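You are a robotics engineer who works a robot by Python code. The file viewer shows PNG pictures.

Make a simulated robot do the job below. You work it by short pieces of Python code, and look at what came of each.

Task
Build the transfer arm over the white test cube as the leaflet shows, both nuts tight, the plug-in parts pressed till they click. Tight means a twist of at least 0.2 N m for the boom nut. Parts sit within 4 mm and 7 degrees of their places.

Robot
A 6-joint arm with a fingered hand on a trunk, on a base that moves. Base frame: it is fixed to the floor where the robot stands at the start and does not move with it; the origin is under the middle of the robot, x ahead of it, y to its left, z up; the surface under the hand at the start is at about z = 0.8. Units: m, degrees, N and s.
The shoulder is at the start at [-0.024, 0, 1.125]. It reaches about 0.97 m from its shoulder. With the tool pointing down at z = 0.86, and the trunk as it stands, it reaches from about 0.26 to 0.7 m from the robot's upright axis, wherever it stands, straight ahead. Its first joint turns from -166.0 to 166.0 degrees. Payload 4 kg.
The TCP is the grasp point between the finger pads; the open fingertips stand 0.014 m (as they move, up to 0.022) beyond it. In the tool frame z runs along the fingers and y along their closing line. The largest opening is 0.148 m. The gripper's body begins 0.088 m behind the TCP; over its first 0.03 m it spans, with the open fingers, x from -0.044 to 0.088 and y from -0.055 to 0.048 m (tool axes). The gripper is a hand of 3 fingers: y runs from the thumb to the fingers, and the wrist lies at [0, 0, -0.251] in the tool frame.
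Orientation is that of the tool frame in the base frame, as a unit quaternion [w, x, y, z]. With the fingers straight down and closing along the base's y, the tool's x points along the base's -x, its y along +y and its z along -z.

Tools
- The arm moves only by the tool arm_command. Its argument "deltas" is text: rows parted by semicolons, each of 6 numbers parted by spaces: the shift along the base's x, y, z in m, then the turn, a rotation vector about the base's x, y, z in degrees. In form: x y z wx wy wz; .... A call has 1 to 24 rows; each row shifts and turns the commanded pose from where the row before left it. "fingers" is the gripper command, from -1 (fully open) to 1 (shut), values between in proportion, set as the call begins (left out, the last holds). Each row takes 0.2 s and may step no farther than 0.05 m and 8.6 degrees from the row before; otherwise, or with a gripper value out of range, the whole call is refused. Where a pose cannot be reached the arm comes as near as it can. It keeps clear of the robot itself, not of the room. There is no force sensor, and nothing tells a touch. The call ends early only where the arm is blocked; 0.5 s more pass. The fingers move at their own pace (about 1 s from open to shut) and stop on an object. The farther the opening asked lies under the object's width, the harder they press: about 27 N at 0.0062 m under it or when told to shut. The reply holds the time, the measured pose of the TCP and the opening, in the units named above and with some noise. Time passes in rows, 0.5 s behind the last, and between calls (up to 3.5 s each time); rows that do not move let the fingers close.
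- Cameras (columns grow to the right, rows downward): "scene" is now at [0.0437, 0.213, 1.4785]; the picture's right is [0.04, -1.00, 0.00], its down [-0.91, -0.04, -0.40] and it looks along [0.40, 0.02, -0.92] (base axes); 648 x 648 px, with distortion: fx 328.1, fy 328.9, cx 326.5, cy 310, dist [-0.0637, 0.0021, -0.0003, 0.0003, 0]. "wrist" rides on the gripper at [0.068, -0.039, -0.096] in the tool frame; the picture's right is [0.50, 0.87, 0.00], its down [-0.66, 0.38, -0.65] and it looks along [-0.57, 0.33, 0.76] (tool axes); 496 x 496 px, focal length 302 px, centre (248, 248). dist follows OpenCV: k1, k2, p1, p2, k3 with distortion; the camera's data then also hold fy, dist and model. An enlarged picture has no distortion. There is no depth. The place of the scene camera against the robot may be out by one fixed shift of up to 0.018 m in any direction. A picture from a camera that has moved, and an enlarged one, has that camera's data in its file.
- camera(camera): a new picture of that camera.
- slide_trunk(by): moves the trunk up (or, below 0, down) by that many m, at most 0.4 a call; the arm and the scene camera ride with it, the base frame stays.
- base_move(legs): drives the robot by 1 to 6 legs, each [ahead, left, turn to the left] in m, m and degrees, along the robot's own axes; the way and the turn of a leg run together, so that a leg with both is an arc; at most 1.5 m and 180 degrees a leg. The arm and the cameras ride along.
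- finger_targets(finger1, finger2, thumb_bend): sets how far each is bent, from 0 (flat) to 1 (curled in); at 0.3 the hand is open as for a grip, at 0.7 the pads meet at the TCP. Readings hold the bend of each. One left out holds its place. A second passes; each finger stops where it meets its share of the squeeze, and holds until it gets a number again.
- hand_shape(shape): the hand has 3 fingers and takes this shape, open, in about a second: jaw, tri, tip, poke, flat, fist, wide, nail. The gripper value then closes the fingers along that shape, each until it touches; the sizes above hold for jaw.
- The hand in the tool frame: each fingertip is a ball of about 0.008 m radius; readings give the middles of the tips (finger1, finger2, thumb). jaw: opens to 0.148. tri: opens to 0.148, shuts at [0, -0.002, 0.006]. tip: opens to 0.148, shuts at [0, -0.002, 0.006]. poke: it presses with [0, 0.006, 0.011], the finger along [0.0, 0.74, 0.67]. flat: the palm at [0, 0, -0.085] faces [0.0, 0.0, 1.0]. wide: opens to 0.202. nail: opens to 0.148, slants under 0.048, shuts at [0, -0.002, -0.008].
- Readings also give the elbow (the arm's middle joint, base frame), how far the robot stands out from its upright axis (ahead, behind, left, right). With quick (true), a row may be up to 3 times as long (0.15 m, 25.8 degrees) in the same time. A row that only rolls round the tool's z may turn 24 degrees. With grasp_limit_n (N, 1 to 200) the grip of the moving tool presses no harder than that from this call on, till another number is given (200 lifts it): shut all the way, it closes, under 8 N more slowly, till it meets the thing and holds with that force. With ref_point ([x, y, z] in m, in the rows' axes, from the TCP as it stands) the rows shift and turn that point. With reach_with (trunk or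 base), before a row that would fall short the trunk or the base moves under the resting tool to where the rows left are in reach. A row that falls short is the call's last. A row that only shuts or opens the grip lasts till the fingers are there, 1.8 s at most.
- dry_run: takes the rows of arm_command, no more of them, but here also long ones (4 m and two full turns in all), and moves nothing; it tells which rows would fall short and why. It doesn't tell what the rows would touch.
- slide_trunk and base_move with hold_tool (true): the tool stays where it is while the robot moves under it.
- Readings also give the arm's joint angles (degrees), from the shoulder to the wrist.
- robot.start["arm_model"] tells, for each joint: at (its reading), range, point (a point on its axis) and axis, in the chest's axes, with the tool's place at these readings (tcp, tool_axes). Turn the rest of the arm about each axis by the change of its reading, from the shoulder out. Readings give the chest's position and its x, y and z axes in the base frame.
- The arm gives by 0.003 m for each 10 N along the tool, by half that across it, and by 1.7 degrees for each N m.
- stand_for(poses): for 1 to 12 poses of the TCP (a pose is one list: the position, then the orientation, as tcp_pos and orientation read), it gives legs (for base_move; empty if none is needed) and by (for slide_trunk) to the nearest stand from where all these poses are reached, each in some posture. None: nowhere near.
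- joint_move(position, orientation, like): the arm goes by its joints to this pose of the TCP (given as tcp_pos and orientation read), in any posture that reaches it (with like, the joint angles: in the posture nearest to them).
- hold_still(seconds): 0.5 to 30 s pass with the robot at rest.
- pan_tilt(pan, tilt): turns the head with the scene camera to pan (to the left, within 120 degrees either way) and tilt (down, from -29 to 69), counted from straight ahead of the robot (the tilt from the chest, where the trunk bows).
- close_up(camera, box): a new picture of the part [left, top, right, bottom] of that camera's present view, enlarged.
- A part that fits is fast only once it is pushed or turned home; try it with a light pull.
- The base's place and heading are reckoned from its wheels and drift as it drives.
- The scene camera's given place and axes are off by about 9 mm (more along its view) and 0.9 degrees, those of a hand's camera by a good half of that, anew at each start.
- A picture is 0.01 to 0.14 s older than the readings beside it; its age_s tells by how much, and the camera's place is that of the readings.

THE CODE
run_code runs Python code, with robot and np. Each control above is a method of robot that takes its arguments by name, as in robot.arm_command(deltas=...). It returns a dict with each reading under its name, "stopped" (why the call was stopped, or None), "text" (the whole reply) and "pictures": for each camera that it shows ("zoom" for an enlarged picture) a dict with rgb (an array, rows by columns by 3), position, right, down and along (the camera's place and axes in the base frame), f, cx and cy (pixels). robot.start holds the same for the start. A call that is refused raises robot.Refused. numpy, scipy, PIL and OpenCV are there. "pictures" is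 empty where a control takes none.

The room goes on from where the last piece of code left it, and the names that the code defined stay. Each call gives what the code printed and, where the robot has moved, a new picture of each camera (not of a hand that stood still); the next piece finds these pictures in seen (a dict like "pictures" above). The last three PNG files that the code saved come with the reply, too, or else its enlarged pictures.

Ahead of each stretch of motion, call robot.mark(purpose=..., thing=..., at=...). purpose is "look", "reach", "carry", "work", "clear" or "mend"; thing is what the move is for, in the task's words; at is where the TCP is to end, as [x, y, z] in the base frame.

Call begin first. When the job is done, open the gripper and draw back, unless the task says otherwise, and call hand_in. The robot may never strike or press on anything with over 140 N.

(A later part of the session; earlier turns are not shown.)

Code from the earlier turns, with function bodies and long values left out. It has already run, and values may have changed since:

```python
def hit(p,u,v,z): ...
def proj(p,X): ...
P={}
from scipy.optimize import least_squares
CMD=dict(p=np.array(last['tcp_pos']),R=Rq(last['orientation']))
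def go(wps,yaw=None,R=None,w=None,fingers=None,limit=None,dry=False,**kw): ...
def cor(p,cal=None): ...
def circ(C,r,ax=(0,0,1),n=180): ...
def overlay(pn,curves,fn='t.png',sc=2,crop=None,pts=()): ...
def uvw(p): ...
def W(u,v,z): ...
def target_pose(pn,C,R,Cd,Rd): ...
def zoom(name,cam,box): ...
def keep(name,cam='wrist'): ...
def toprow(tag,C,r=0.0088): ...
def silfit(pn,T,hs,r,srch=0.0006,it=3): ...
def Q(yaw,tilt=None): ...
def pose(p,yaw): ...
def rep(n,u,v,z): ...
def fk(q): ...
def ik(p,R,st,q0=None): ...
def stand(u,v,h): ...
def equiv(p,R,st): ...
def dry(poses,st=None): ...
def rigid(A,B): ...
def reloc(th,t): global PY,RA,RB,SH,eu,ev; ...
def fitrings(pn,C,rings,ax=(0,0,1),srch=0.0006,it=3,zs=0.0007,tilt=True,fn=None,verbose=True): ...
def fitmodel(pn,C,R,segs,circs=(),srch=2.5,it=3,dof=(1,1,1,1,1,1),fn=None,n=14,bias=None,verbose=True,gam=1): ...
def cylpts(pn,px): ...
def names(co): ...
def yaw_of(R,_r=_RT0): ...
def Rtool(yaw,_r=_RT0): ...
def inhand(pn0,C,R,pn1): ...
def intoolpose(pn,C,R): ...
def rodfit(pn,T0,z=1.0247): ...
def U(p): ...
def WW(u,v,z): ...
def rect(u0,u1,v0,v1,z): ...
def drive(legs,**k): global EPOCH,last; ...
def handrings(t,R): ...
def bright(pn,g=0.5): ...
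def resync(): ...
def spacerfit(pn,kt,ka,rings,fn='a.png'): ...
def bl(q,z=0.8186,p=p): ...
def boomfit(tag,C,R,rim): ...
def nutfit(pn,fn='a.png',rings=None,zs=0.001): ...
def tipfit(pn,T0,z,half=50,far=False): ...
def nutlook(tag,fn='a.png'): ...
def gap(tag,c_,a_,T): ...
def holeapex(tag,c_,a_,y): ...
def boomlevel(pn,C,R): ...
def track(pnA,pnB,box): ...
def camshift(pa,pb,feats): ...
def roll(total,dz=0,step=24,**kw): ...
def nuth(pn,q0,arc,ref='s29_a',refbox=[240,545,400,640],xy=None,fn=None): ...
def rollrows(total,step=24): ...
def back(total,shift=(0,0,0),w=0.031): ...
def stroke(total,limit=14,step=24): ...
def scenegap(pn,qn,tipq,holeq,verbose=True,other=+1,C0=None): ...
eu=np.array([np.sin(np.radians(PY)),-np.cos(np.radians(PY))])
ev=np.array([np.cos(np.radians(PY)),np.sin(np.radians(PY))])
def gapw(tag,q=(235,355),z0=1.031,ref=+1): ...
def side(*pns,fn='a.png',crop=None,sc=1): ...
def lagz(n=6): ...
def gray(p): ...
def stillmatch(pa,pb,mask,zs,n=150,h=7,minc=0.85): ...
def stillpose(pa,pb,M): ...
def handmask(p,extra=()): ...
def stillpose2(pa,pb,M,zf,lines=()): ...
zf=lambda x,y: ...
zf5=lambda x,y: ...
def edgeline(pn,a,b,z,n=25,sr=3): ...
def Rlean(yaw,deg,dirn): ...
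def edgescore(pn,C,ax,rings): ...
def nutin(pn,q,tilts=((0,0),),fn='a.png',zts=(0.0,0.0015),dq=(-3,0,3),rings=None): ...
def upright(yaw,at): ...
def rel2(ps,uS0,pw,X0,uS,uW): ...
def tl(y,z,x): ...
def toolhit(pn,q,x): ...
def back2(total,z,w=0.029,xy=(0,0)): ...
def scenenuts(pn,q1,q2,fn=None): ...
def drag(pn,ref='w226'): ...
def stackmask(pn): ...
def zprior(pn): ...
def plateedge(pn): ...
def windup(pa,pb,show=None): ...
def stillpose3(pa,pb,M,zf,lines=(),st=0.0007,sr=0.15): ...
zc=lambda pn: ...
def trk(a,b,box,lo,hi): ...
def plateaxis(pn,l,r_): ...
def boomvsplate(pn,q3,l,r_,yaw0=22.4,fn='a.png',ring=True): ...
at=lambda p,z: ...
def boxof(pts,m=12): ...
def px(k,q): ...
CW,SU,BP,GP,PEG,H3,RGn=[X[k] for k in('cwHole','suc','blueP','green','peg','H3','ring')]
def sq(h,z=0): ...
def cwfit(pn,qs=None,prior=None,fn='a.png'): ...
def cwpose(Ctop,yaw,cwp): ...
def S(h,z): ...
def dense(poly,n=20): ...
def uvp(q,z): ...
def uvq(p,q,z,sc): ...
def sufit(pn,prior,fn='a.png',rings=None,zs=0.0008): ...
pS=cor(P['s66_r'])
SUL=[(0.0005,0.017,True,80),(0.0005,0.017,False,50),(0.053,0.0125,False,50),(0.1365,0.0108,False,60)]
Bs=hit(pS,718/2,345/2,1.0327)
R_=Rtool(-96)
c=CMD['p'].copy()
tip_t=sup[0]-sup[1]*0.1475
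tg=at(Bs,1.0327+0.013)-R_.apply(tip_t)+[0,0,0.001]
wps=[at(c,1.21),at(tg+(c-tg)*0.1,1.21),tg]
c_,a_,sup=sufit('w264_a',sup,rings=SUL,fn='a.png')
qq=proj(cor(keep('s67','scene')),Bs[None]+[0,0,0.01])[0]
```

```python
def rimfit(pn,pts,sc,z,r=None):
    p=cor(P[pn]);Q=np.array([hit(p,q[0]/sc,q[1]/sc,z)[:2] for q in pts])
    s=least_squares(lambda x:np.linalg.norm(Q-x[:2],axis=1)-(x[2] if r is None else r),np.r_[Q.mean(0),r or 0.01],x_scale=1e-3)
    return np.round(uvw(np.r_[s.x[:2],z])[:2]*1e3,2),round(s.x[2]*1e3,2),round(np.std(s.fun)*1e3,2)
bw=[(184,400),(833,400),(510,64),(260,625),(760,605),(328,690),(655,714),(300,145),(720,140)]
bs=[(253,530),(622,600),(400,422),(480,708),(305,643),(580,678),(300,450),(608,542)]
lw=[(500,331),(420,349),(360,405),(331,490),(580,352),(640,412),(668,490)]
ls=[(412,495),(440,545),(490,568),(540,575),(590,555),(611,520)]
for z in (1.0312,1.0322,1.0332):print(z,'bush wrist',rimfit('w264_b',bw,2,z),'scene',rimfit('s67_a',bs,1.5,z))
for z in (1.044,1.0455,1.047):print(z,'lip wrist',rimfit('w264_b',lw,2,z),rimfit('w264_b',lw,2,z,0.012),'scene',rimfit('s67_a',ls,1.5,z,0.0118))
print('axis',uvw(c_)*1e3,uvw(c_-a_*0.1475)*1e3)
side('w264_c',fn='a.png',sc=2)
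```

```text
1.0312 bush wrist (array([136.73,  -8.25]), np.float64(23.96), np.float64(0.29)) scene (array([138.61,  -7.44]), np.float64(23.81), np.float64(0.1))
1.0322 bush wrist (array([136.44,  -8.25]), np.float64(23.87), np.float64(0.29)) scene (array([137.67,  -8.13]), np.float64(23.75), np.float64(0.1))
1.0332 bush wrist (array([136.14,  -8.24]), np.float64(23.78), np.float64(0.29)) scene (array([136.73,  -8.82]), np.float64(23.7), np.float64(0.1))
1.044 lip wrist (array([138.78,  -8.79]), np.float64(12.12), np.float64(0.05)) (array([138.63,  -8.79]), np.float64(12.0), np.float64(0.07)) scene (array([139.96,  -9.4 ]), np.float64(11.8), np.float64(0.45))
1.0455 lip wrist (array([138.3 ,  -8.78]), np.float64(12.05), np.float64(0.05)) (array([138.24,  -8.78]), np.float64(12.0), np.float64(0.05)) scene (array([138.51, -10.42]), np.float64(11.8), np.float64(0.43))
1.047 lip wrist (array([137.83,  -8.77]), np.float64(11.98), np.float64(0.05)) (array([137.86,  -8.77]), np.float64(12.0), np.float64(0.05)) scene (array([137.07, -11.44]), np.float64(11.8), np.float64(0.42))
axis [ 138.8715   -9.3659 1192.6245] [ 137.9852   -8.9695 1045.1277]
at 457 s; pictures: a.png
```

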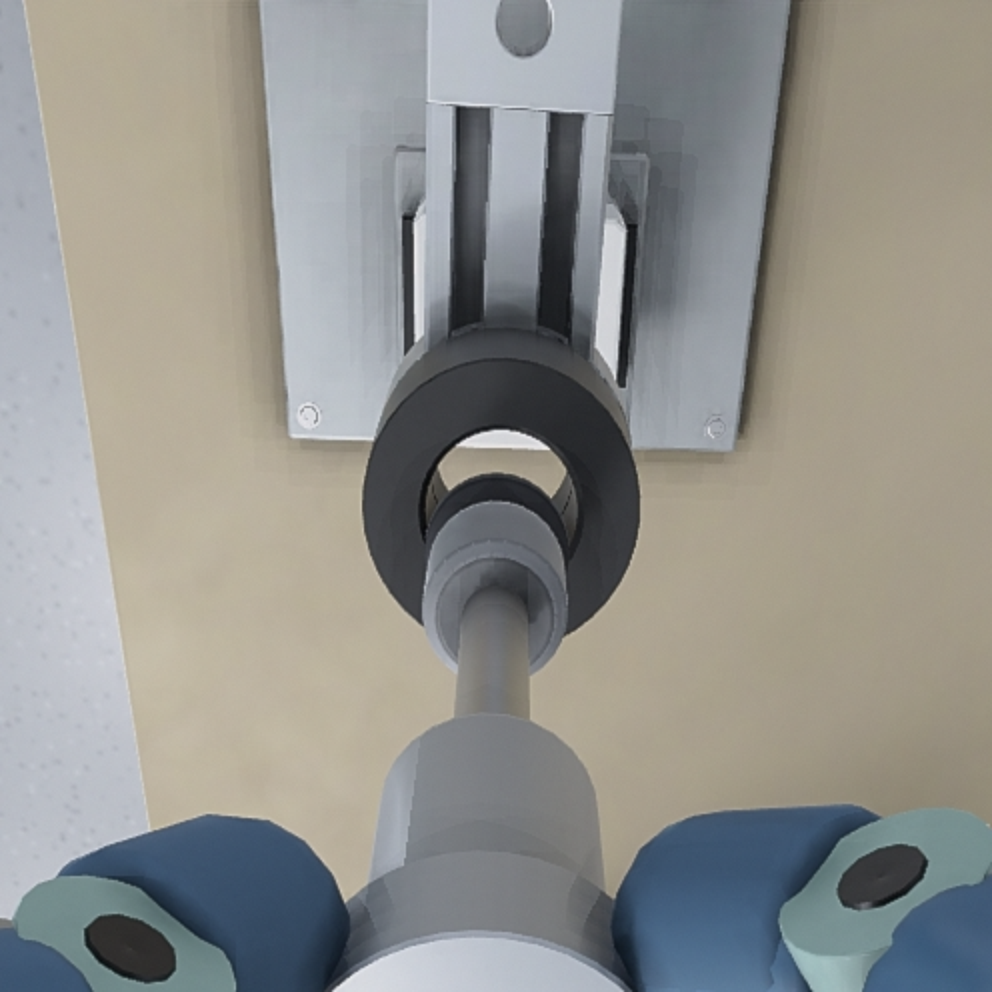

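```python
m,e,n=plateaxis('w264_c',[(131.5,20),(143.5,205)],[(393,20),(369.5,210)])
Bw=W(0.13644,-0.00825,1.0322);print('bush off the plate axis %.2f'%((Bw-m)@n*1e3),'H3',(hit(cor(P['w264_c']),262,11,1.0082)-m)@n*1e3)
c=CMD['p']-0.0021*eu+0.00055*ev
go([c-[0,0,0.007],c-[0,0,0.024]],vmax=0.004,v0=0.004,v1=0.003,rad=0.002)
zoom('w265_a','wrist',[150,70,350,270]);zoom('w265_b','wrist',[200,70,290,160])
c_,a_,sup2=sufit('w265_a',sup,rings=SUL,fn='a.png')
zoom('s68_a','scene',[int(v) for v in np.r_[qq-35,qq+35]])
side('w265_b',fn='b.png',sc=2);side('s68_a',fn='c.png',sc=1.5)
```

```text
w264_c dir 22.762 rms mm 0.13 len 90
w264_c dir 22.422 rms mm 0.12 len 93
plate yaw 22.59 width 140.1
bush off the plate axis -3.40 H3 -1.442529698302364
Traceback (most recent call last):
  File "code321", line 3, in <module>
    c=CMD['p']-0.0021*eu+0.00055*ev
      ~~~~~~~~^~~~~~~~~~
ValueError: operands could not be broadcast together with shapes (3,) (2,)
at 457 s; pictures: none, as the robot has not moved
```

```python
EU=np.r_[eu[:2],0];EV=np.r_[ev[:2],0]
c=CMD['p']-0.0021*EU+0.00055*EV
go([c-[0,0,0.007],c-[0,0,0.024]],vmax=0.004,v0=0.004,v1=0.003,rad=0.002)
zoom('w265_a','wrist',[150,70,350,270]);zoom('w265_b','wrist',[200,70,290,160])
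c_,a_,sup2=sufit('w265_a',sup,rings=SUL,fn='a.png')
zoom('s68_a','scene',[int(v) for v in np.r_[qq-35,qq+35]])
side('w265_b',fn='b.png',sc=2);side('s68_a',fn='c.png',sc=1.5)
```

```text
tcp [0.3219 0.0793 1.1678] err mm [ 0.6 -0.8 -2.8] yaw -95.92 tilt [-0.15  0.17] roterr [0.17 0.15 0.09] w 0.0304 stopped None
in tool [-0.58  0.03  1.24] [-0.22  0.24] top [0.3215 0.0794 1.1683] lean [ 0.2  -0.26] score 0.53
at 459 s; pictures: scene, wrist, a.png, b.png, c.png
```

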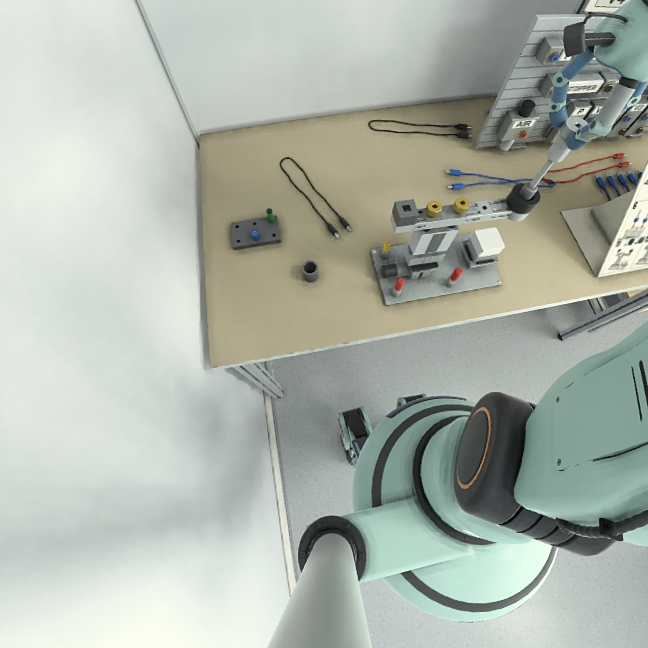

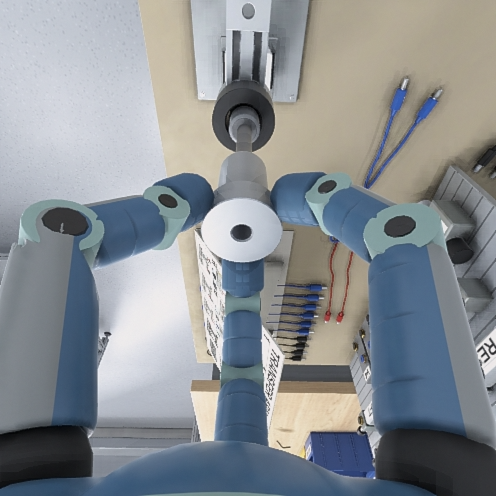

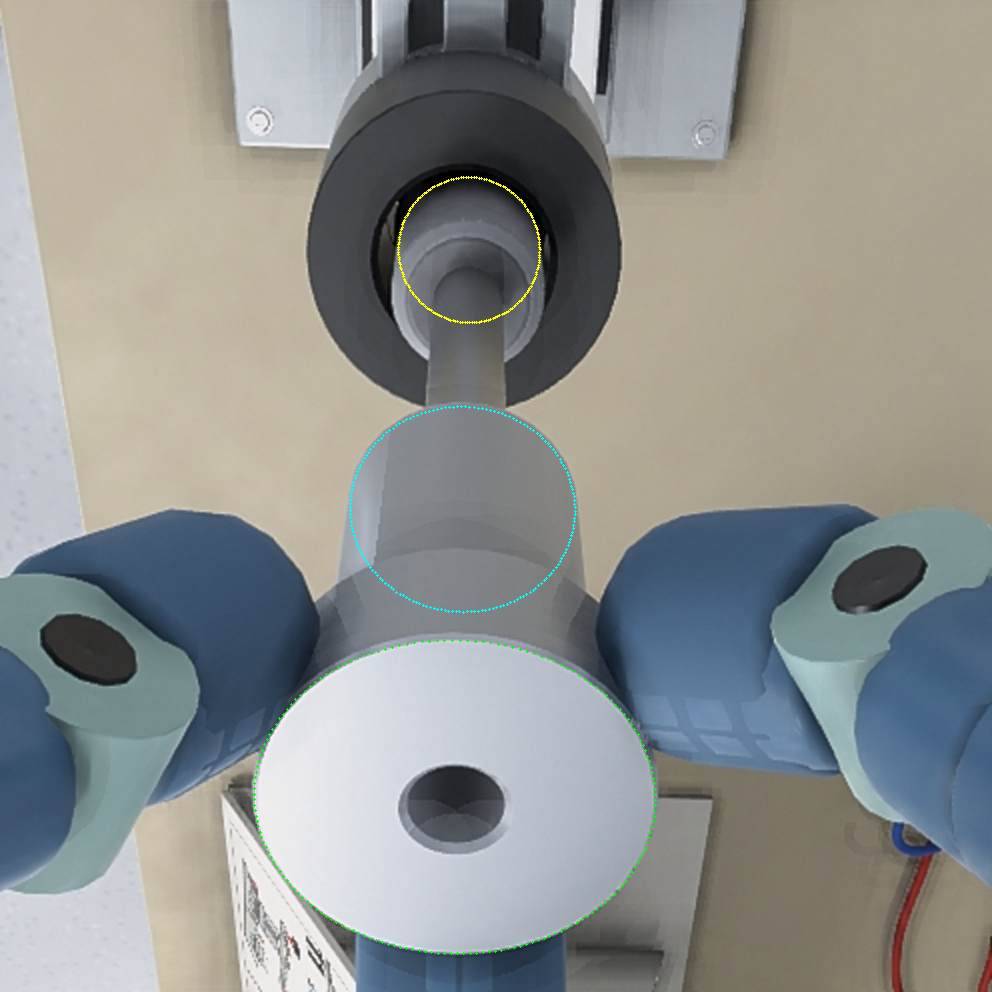

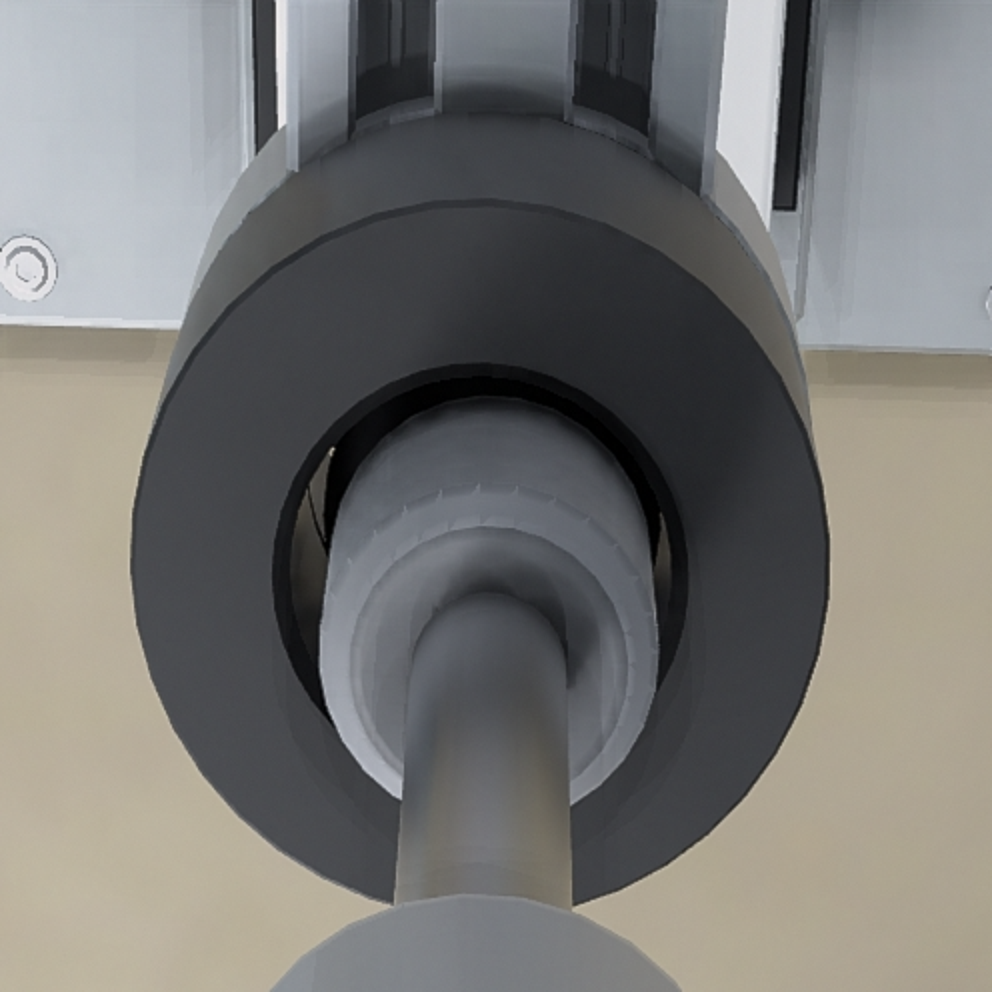

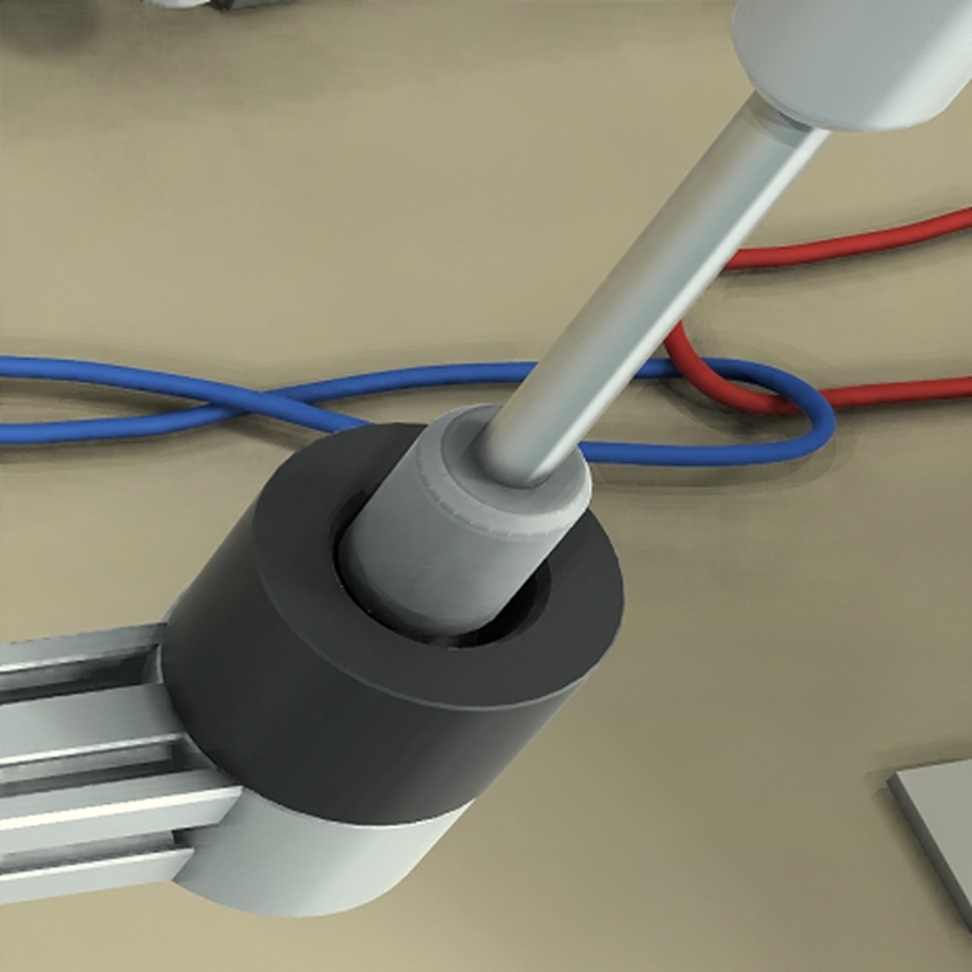

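```python
BR=[(0.0005,0.024,False,88),(0.0005,0.024,True,88)]
def bushfit(pn,C0,fn=None,rings=[(0.0005,0.024,False,125)]):
    c,a=fitrings(pn,C0,rings,tilt=False,zs=0.00005,srch=0.0012,it=4,fn=fn,verbose=False);print('bush',np.round(uvw(c)*1e3,2));return c
Bw=bushfit('w265_b',Bw,'a.png')
sb=c_-a_*0.053;print('shank bottom',np.round(uvw(sb)*1e3,2),'collar',np.round(uvw(c_-a_*0.1365)*1e3,2))
```

```text
bush [ 137.12   -9.12 1032.2 ]
shank bottom [ 136.16   -8.31 1115.26] collar [ 135.69   -8.41 1031.76]
at 459 s; pictures: a.png
```

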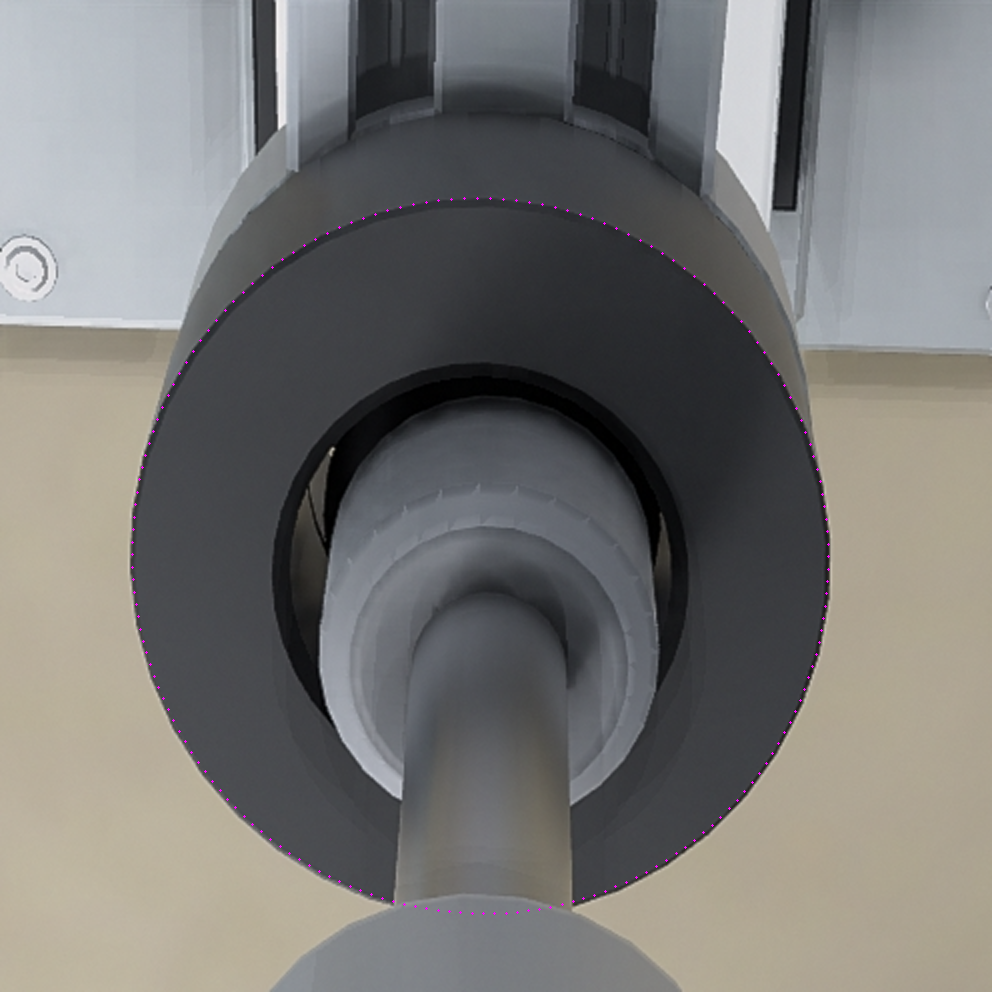

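```python
c=CMD['p']+0.0008*EU-0.0006*EV
go([c-[0,0,0.005],c-[0,0,0.078]],vmax=0.01,v0=0.004,v1=0.004,acc=0.003,rad=0.002)
zoom('w266_a','wrist',[150,70,350,270]);zoom('w266_b','wrist',[185,110,305,230])
c_,a_,sup2=sufit('w266_a',sup2,rings=SUL[:3],fn='a.png')
Bw=bushfit('w266_b',Bw,'b.png',rings=[(0.0005,0.024,False,100)]);sb=c_-a_*0.053;print('shank bottom',np.round(uvw(sb)*1e3,2))
zoom('s69_a','scene',[int(v) for v in np.r_[qq-35,qq+35]]);side('s69_a',fn='c.png',sc=1.5)
```

```text
tcp [0.3214 0.078  1.0906] err mm [ 0.3 -1.2 -2. ] yaw -95.92 tilt [-0.15  0.17] roterr [0.17 0.15 0.09] w 0.0301 stopped None
in tool [-0.4  -0.02  1.01] [-0.66  0.54] top [0.3211 0.0783 1.0908] lean [ 0.43 -0.74] score 0.25
bush [ 137.13   -9.09 1032.21]
shank bottom [ 136.49   -9.2  1037.79]
at 461 s; pictures: scene, wrist, a.png, b.png, c.png
```

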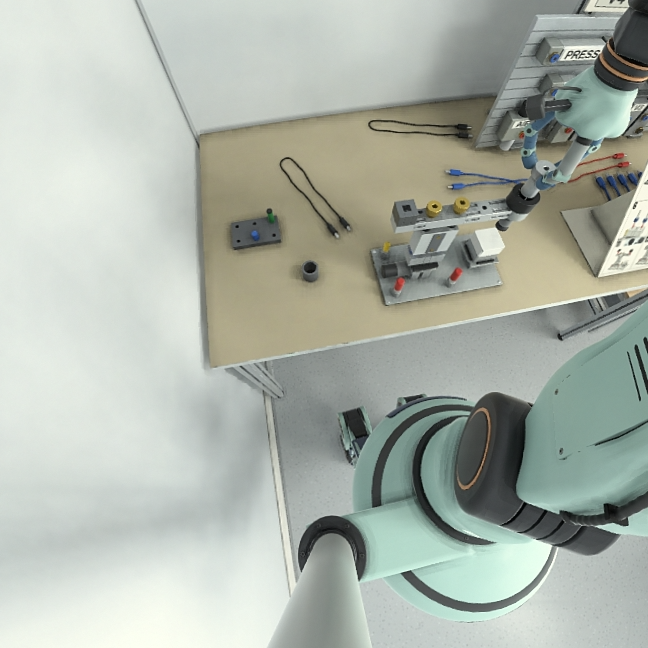

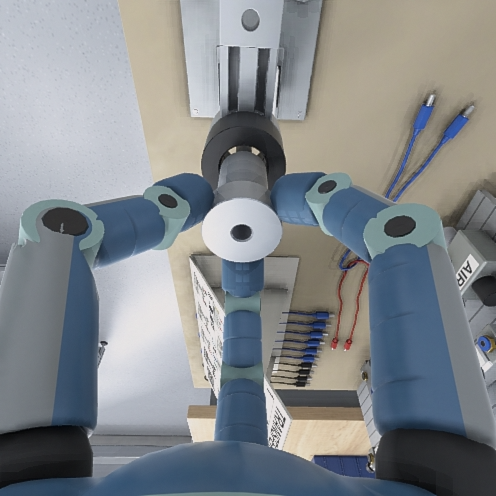

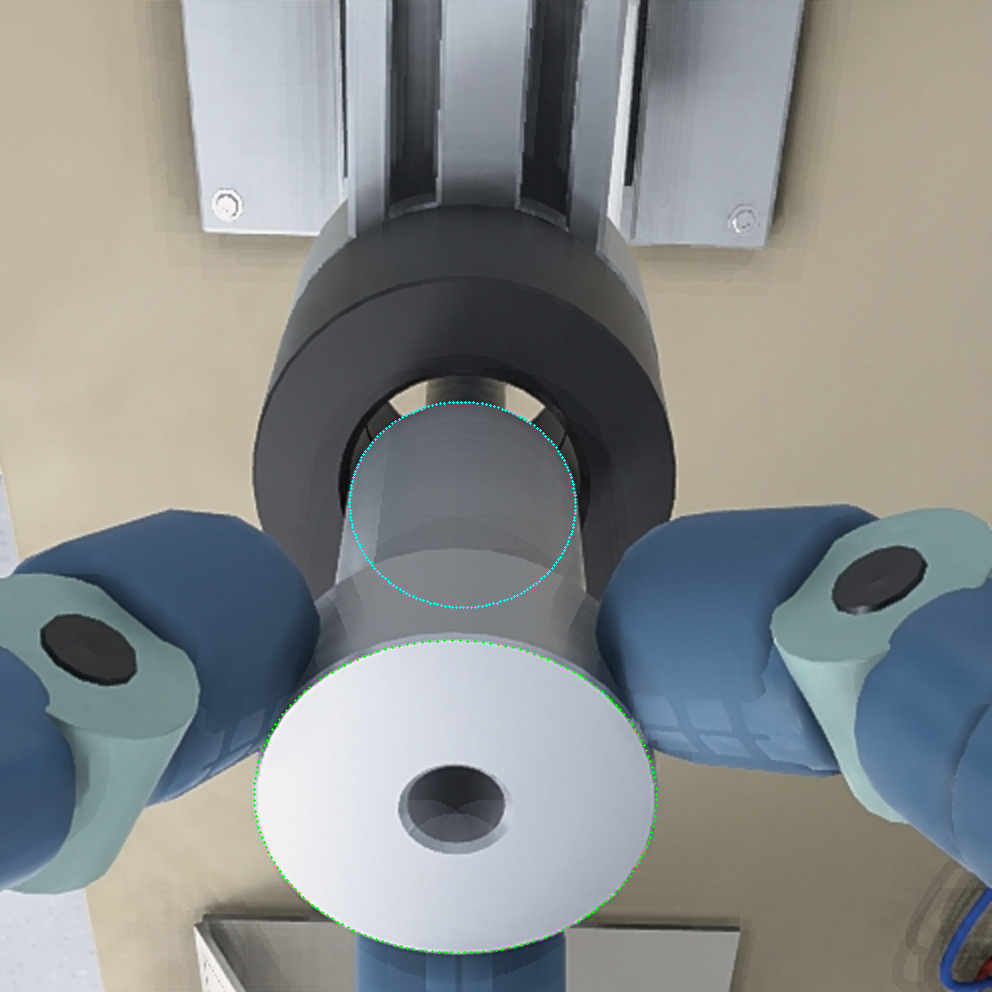

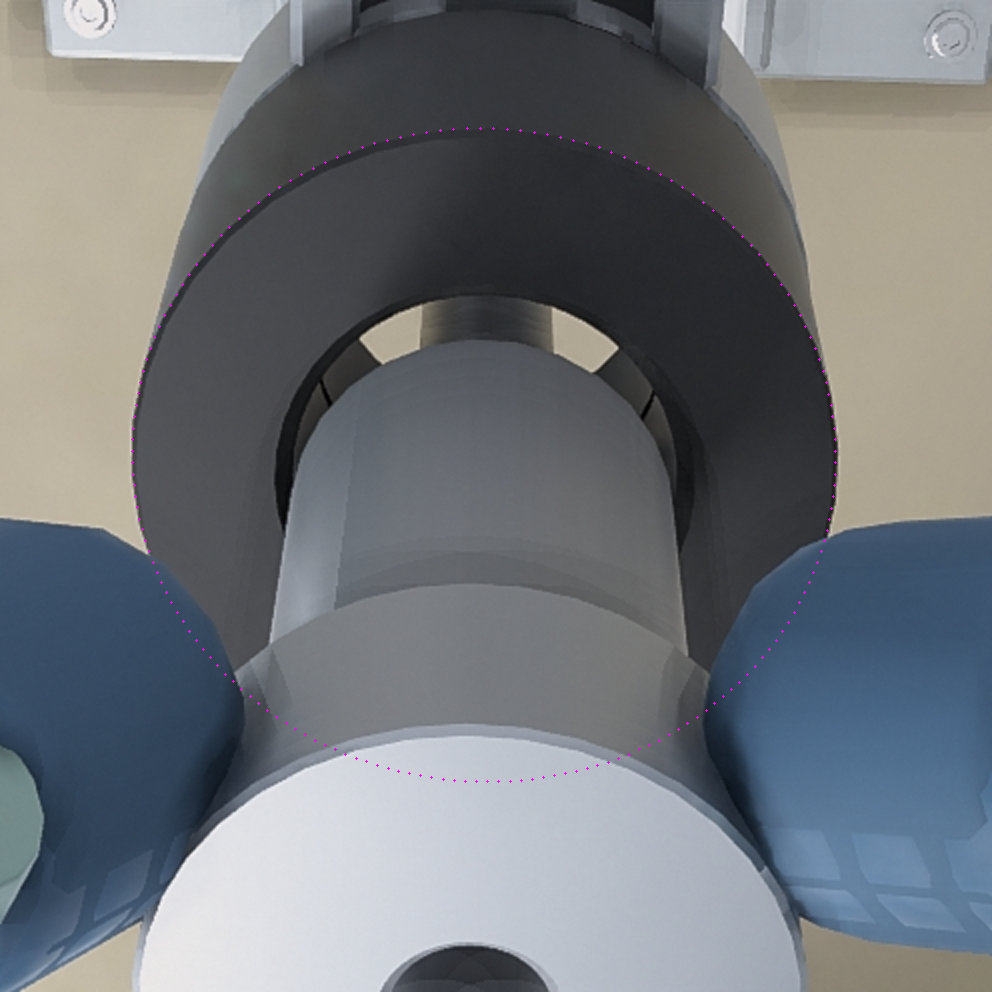

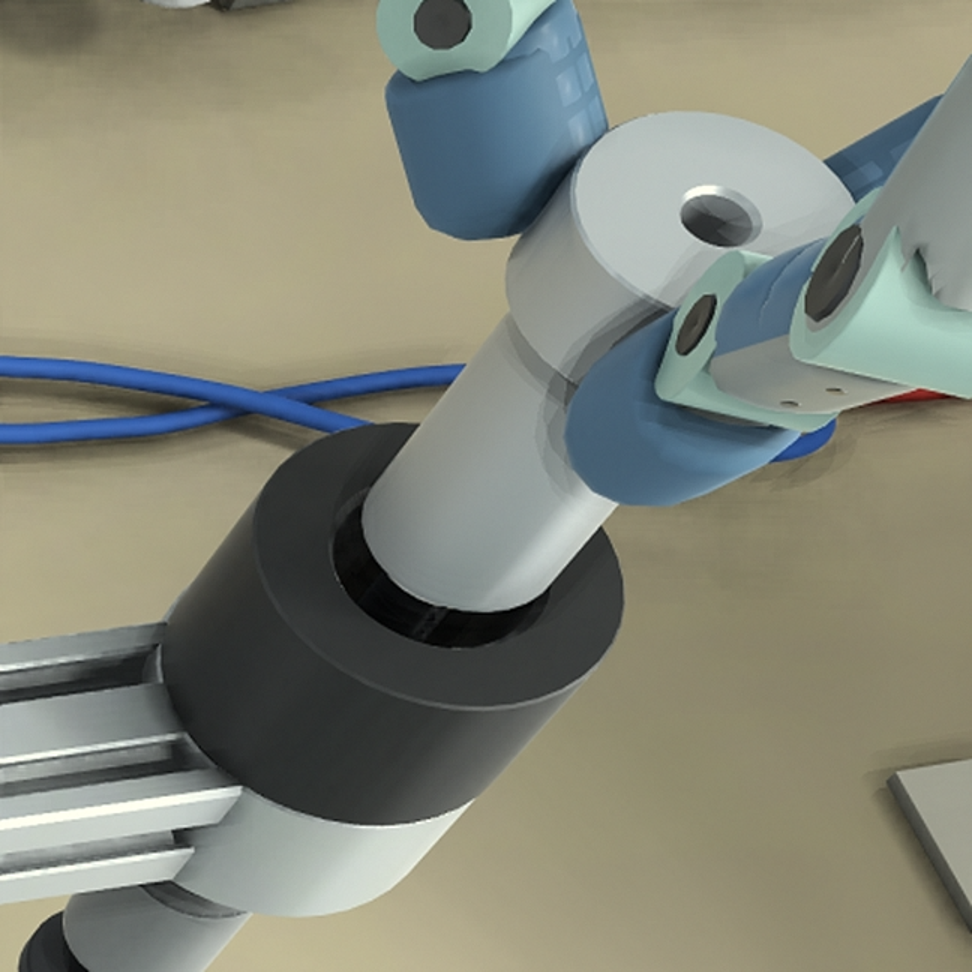

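```python
c=CMD['p']+0.0004*EU
go([c-[0,0,0.003],c-[0,0,0.018]],vmax=0.003,v0=0.003,v1=0.003,rad=0.001)
zoom('w267_a','wrist',[150,70,350,270]);zoom('w267_c','wrist',[140,0,350,210])
c_,a_,sup2=sufit('w267_a',sup2,rings=SUL[:2]+[(0.014,0.017,False,40)],fn='a.png')
Bw=bushfit('w267_a',Bw,rings=[(0.0005,0.024,False,80)])
zoom('s70_a','scene',[int(v) for v in np.r_[qq-35,qq+35]]);side('s70_a',fn='c.png',sc=1.5);side('w267_c',fn='b.png',sc=2)
```

```text
tcp [0.3228 0.0789 1.0722] err mm [ 1.5  0.1 -2.5] yaw -95.92 tilt [-0.15  0.17] roterr [0.17 0.15 0.09] w 0.0298 stopped None
in tool [ 0.25 -0.36  0.24] [-1.42  0.5 ] top [0.3214 0.0791 1.0736] lean [ 0.32 -1.62] score 0.44
bush [ 137.26   -8.26 1032.21]
at 463 s; pictures: scene, wrist, a.png, c.png, b.png
```

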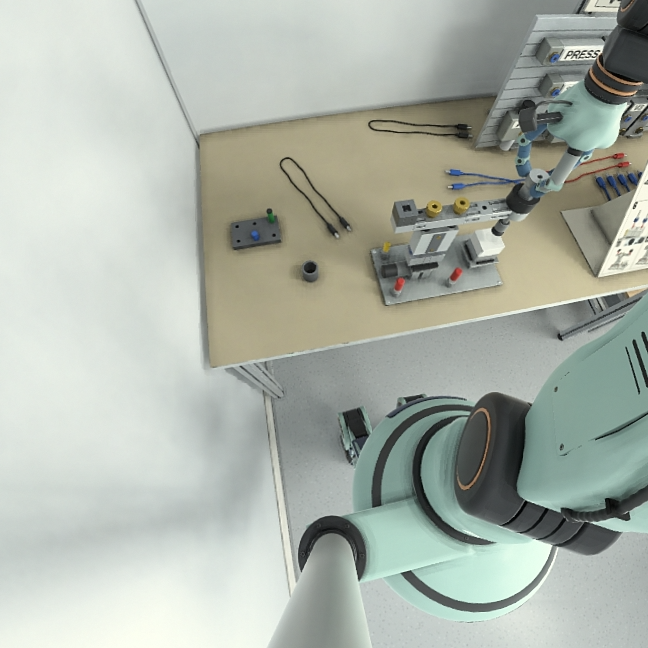

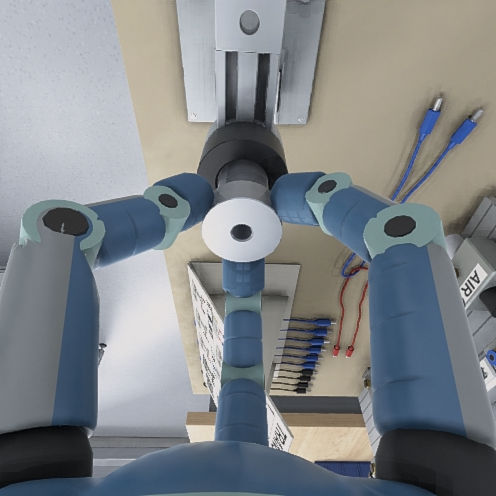

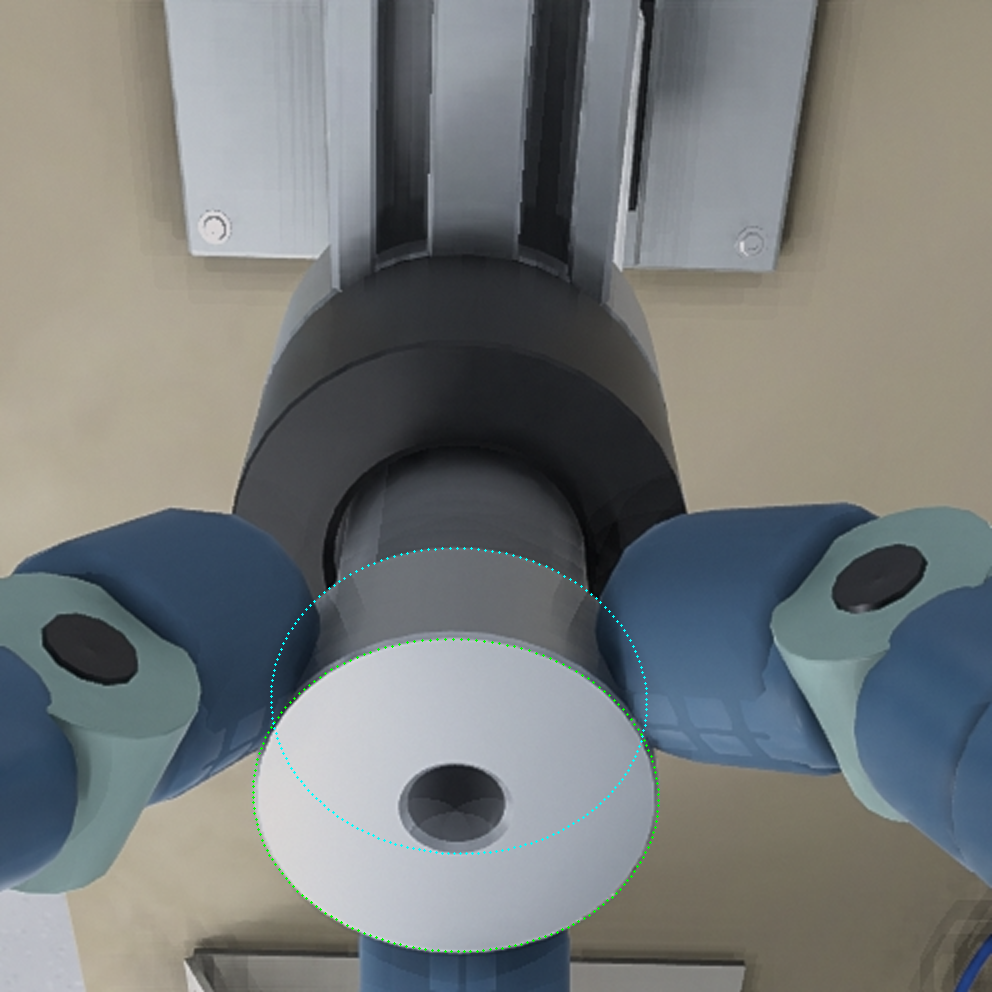

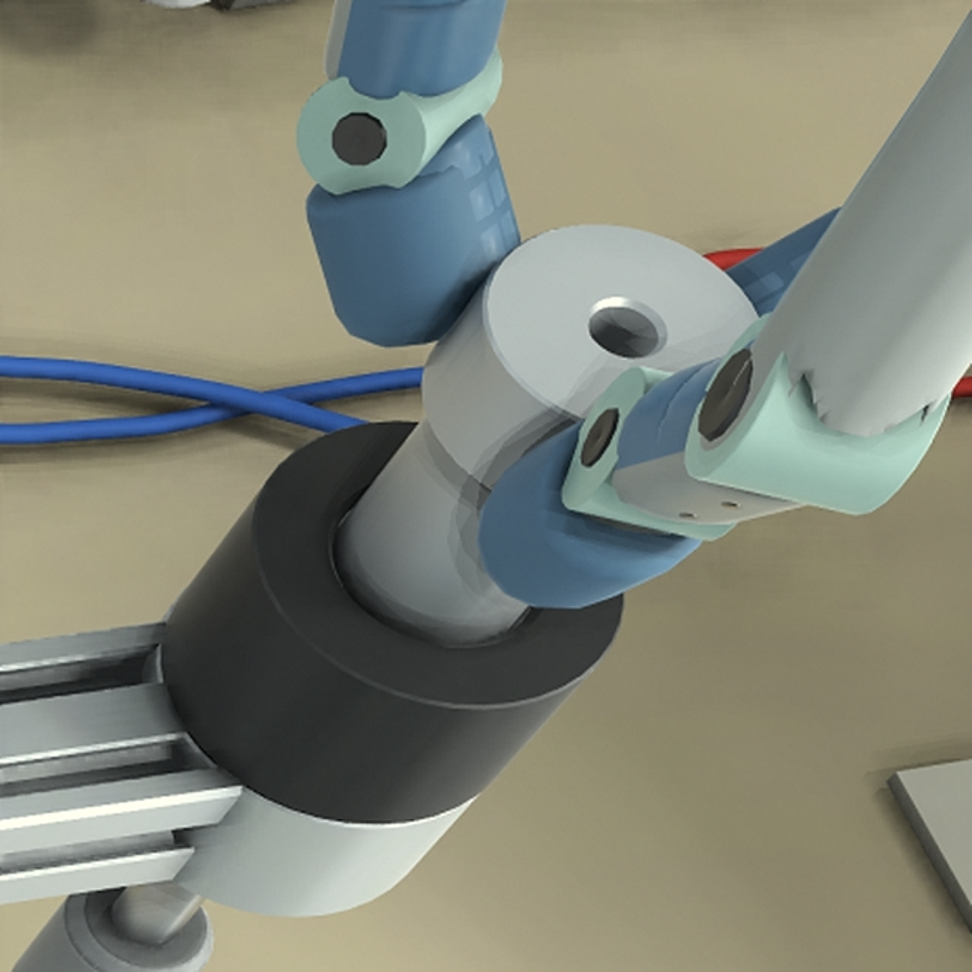

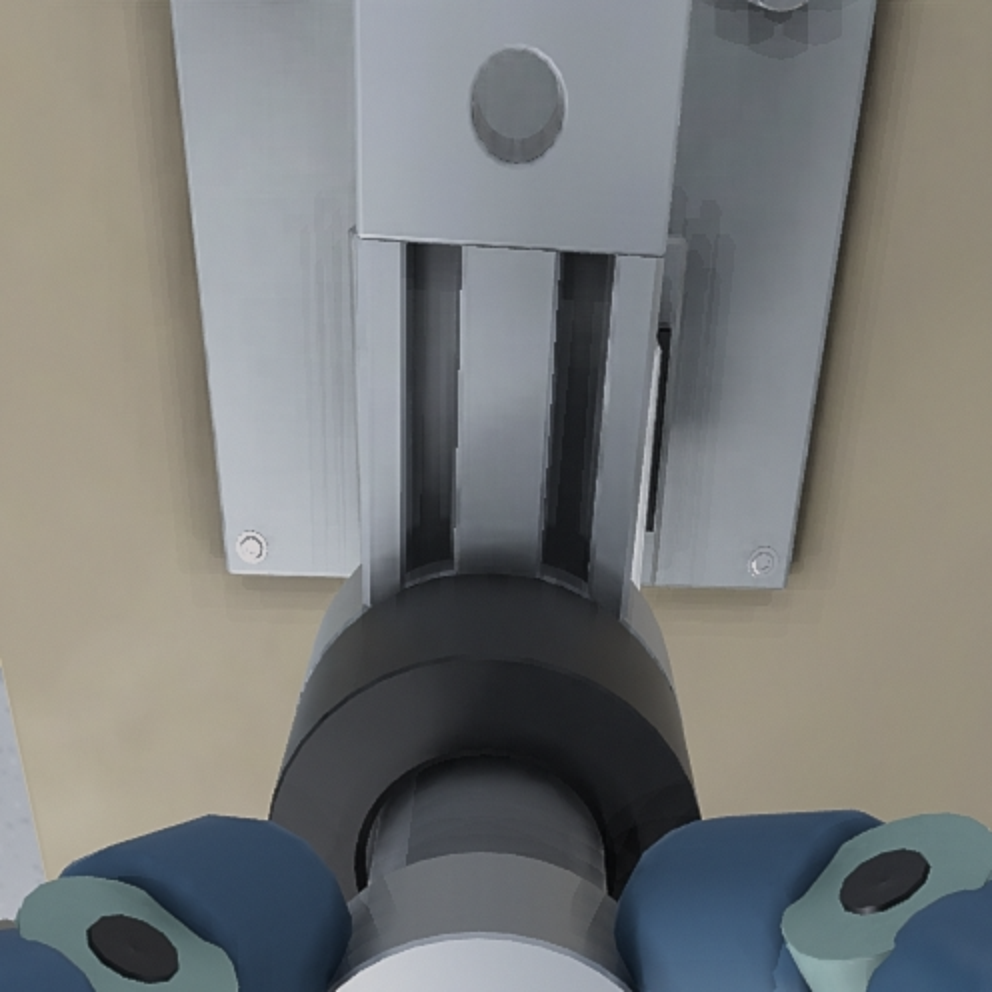

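```python
Cb,Rb=boomvsplate('w267_c',(259.5,52),[(87.5,10),(112,270)],[(436,10),(396,275)],yaw0=21)
c=CMD['p'].copy()
go([c+0.0038*EV-[0,0,0.020]],vmax=0.003,v0=0.003,v1=0.002)
zoom('w268_a','wrist',[150,70,350,270]);zoom('w268_c','wrist',[140,0,350,210])
zoom('s71_a','scene',[int(v) for v in np.r_[qq-35,qq+35]]);side('s71_a',fn='c.png',sc=1.5);side('w268_c',fn='b.png',sc=2)
c_,a_,sup2=sufit('w268_a',sup2,rings=SUL[:2]+[(0.014,0.017,False,40)],fn='a.png')
```

```text
w267_c C [0.2714 0.2086 1.0084] uv [-1.95 -1.5 ] yaw 20.96 tilt [0. 0.] res [0.1, 0.6, 0.1, -0.6, 0.3]
w267_c dir 22.727 rms mm 0.12 len 100
w267_c dir 22.464 rms mm 0.06 len 102
plate yaw 22.60 width 140.4
off the plate axis mm: shaft 0.38 hole -1.71 ring -3.56
tcp [0.326  0.0795 1.0527] err mm [ 1.3 -0.8 -1.9] yaw -95.92 tilt [-0.15  0.17] roterr [0.17 0.15 0.09] w 0.0298 stopped None
in tool [ 0.31 -0.38  0.13] [-1.56  0.71] top [0.3246 0.0807 1.0534] lean [ 0.58 -1.67] score 0.46
at 465 s; pictures: scene, wrist, c.png, b.png, a.png
```

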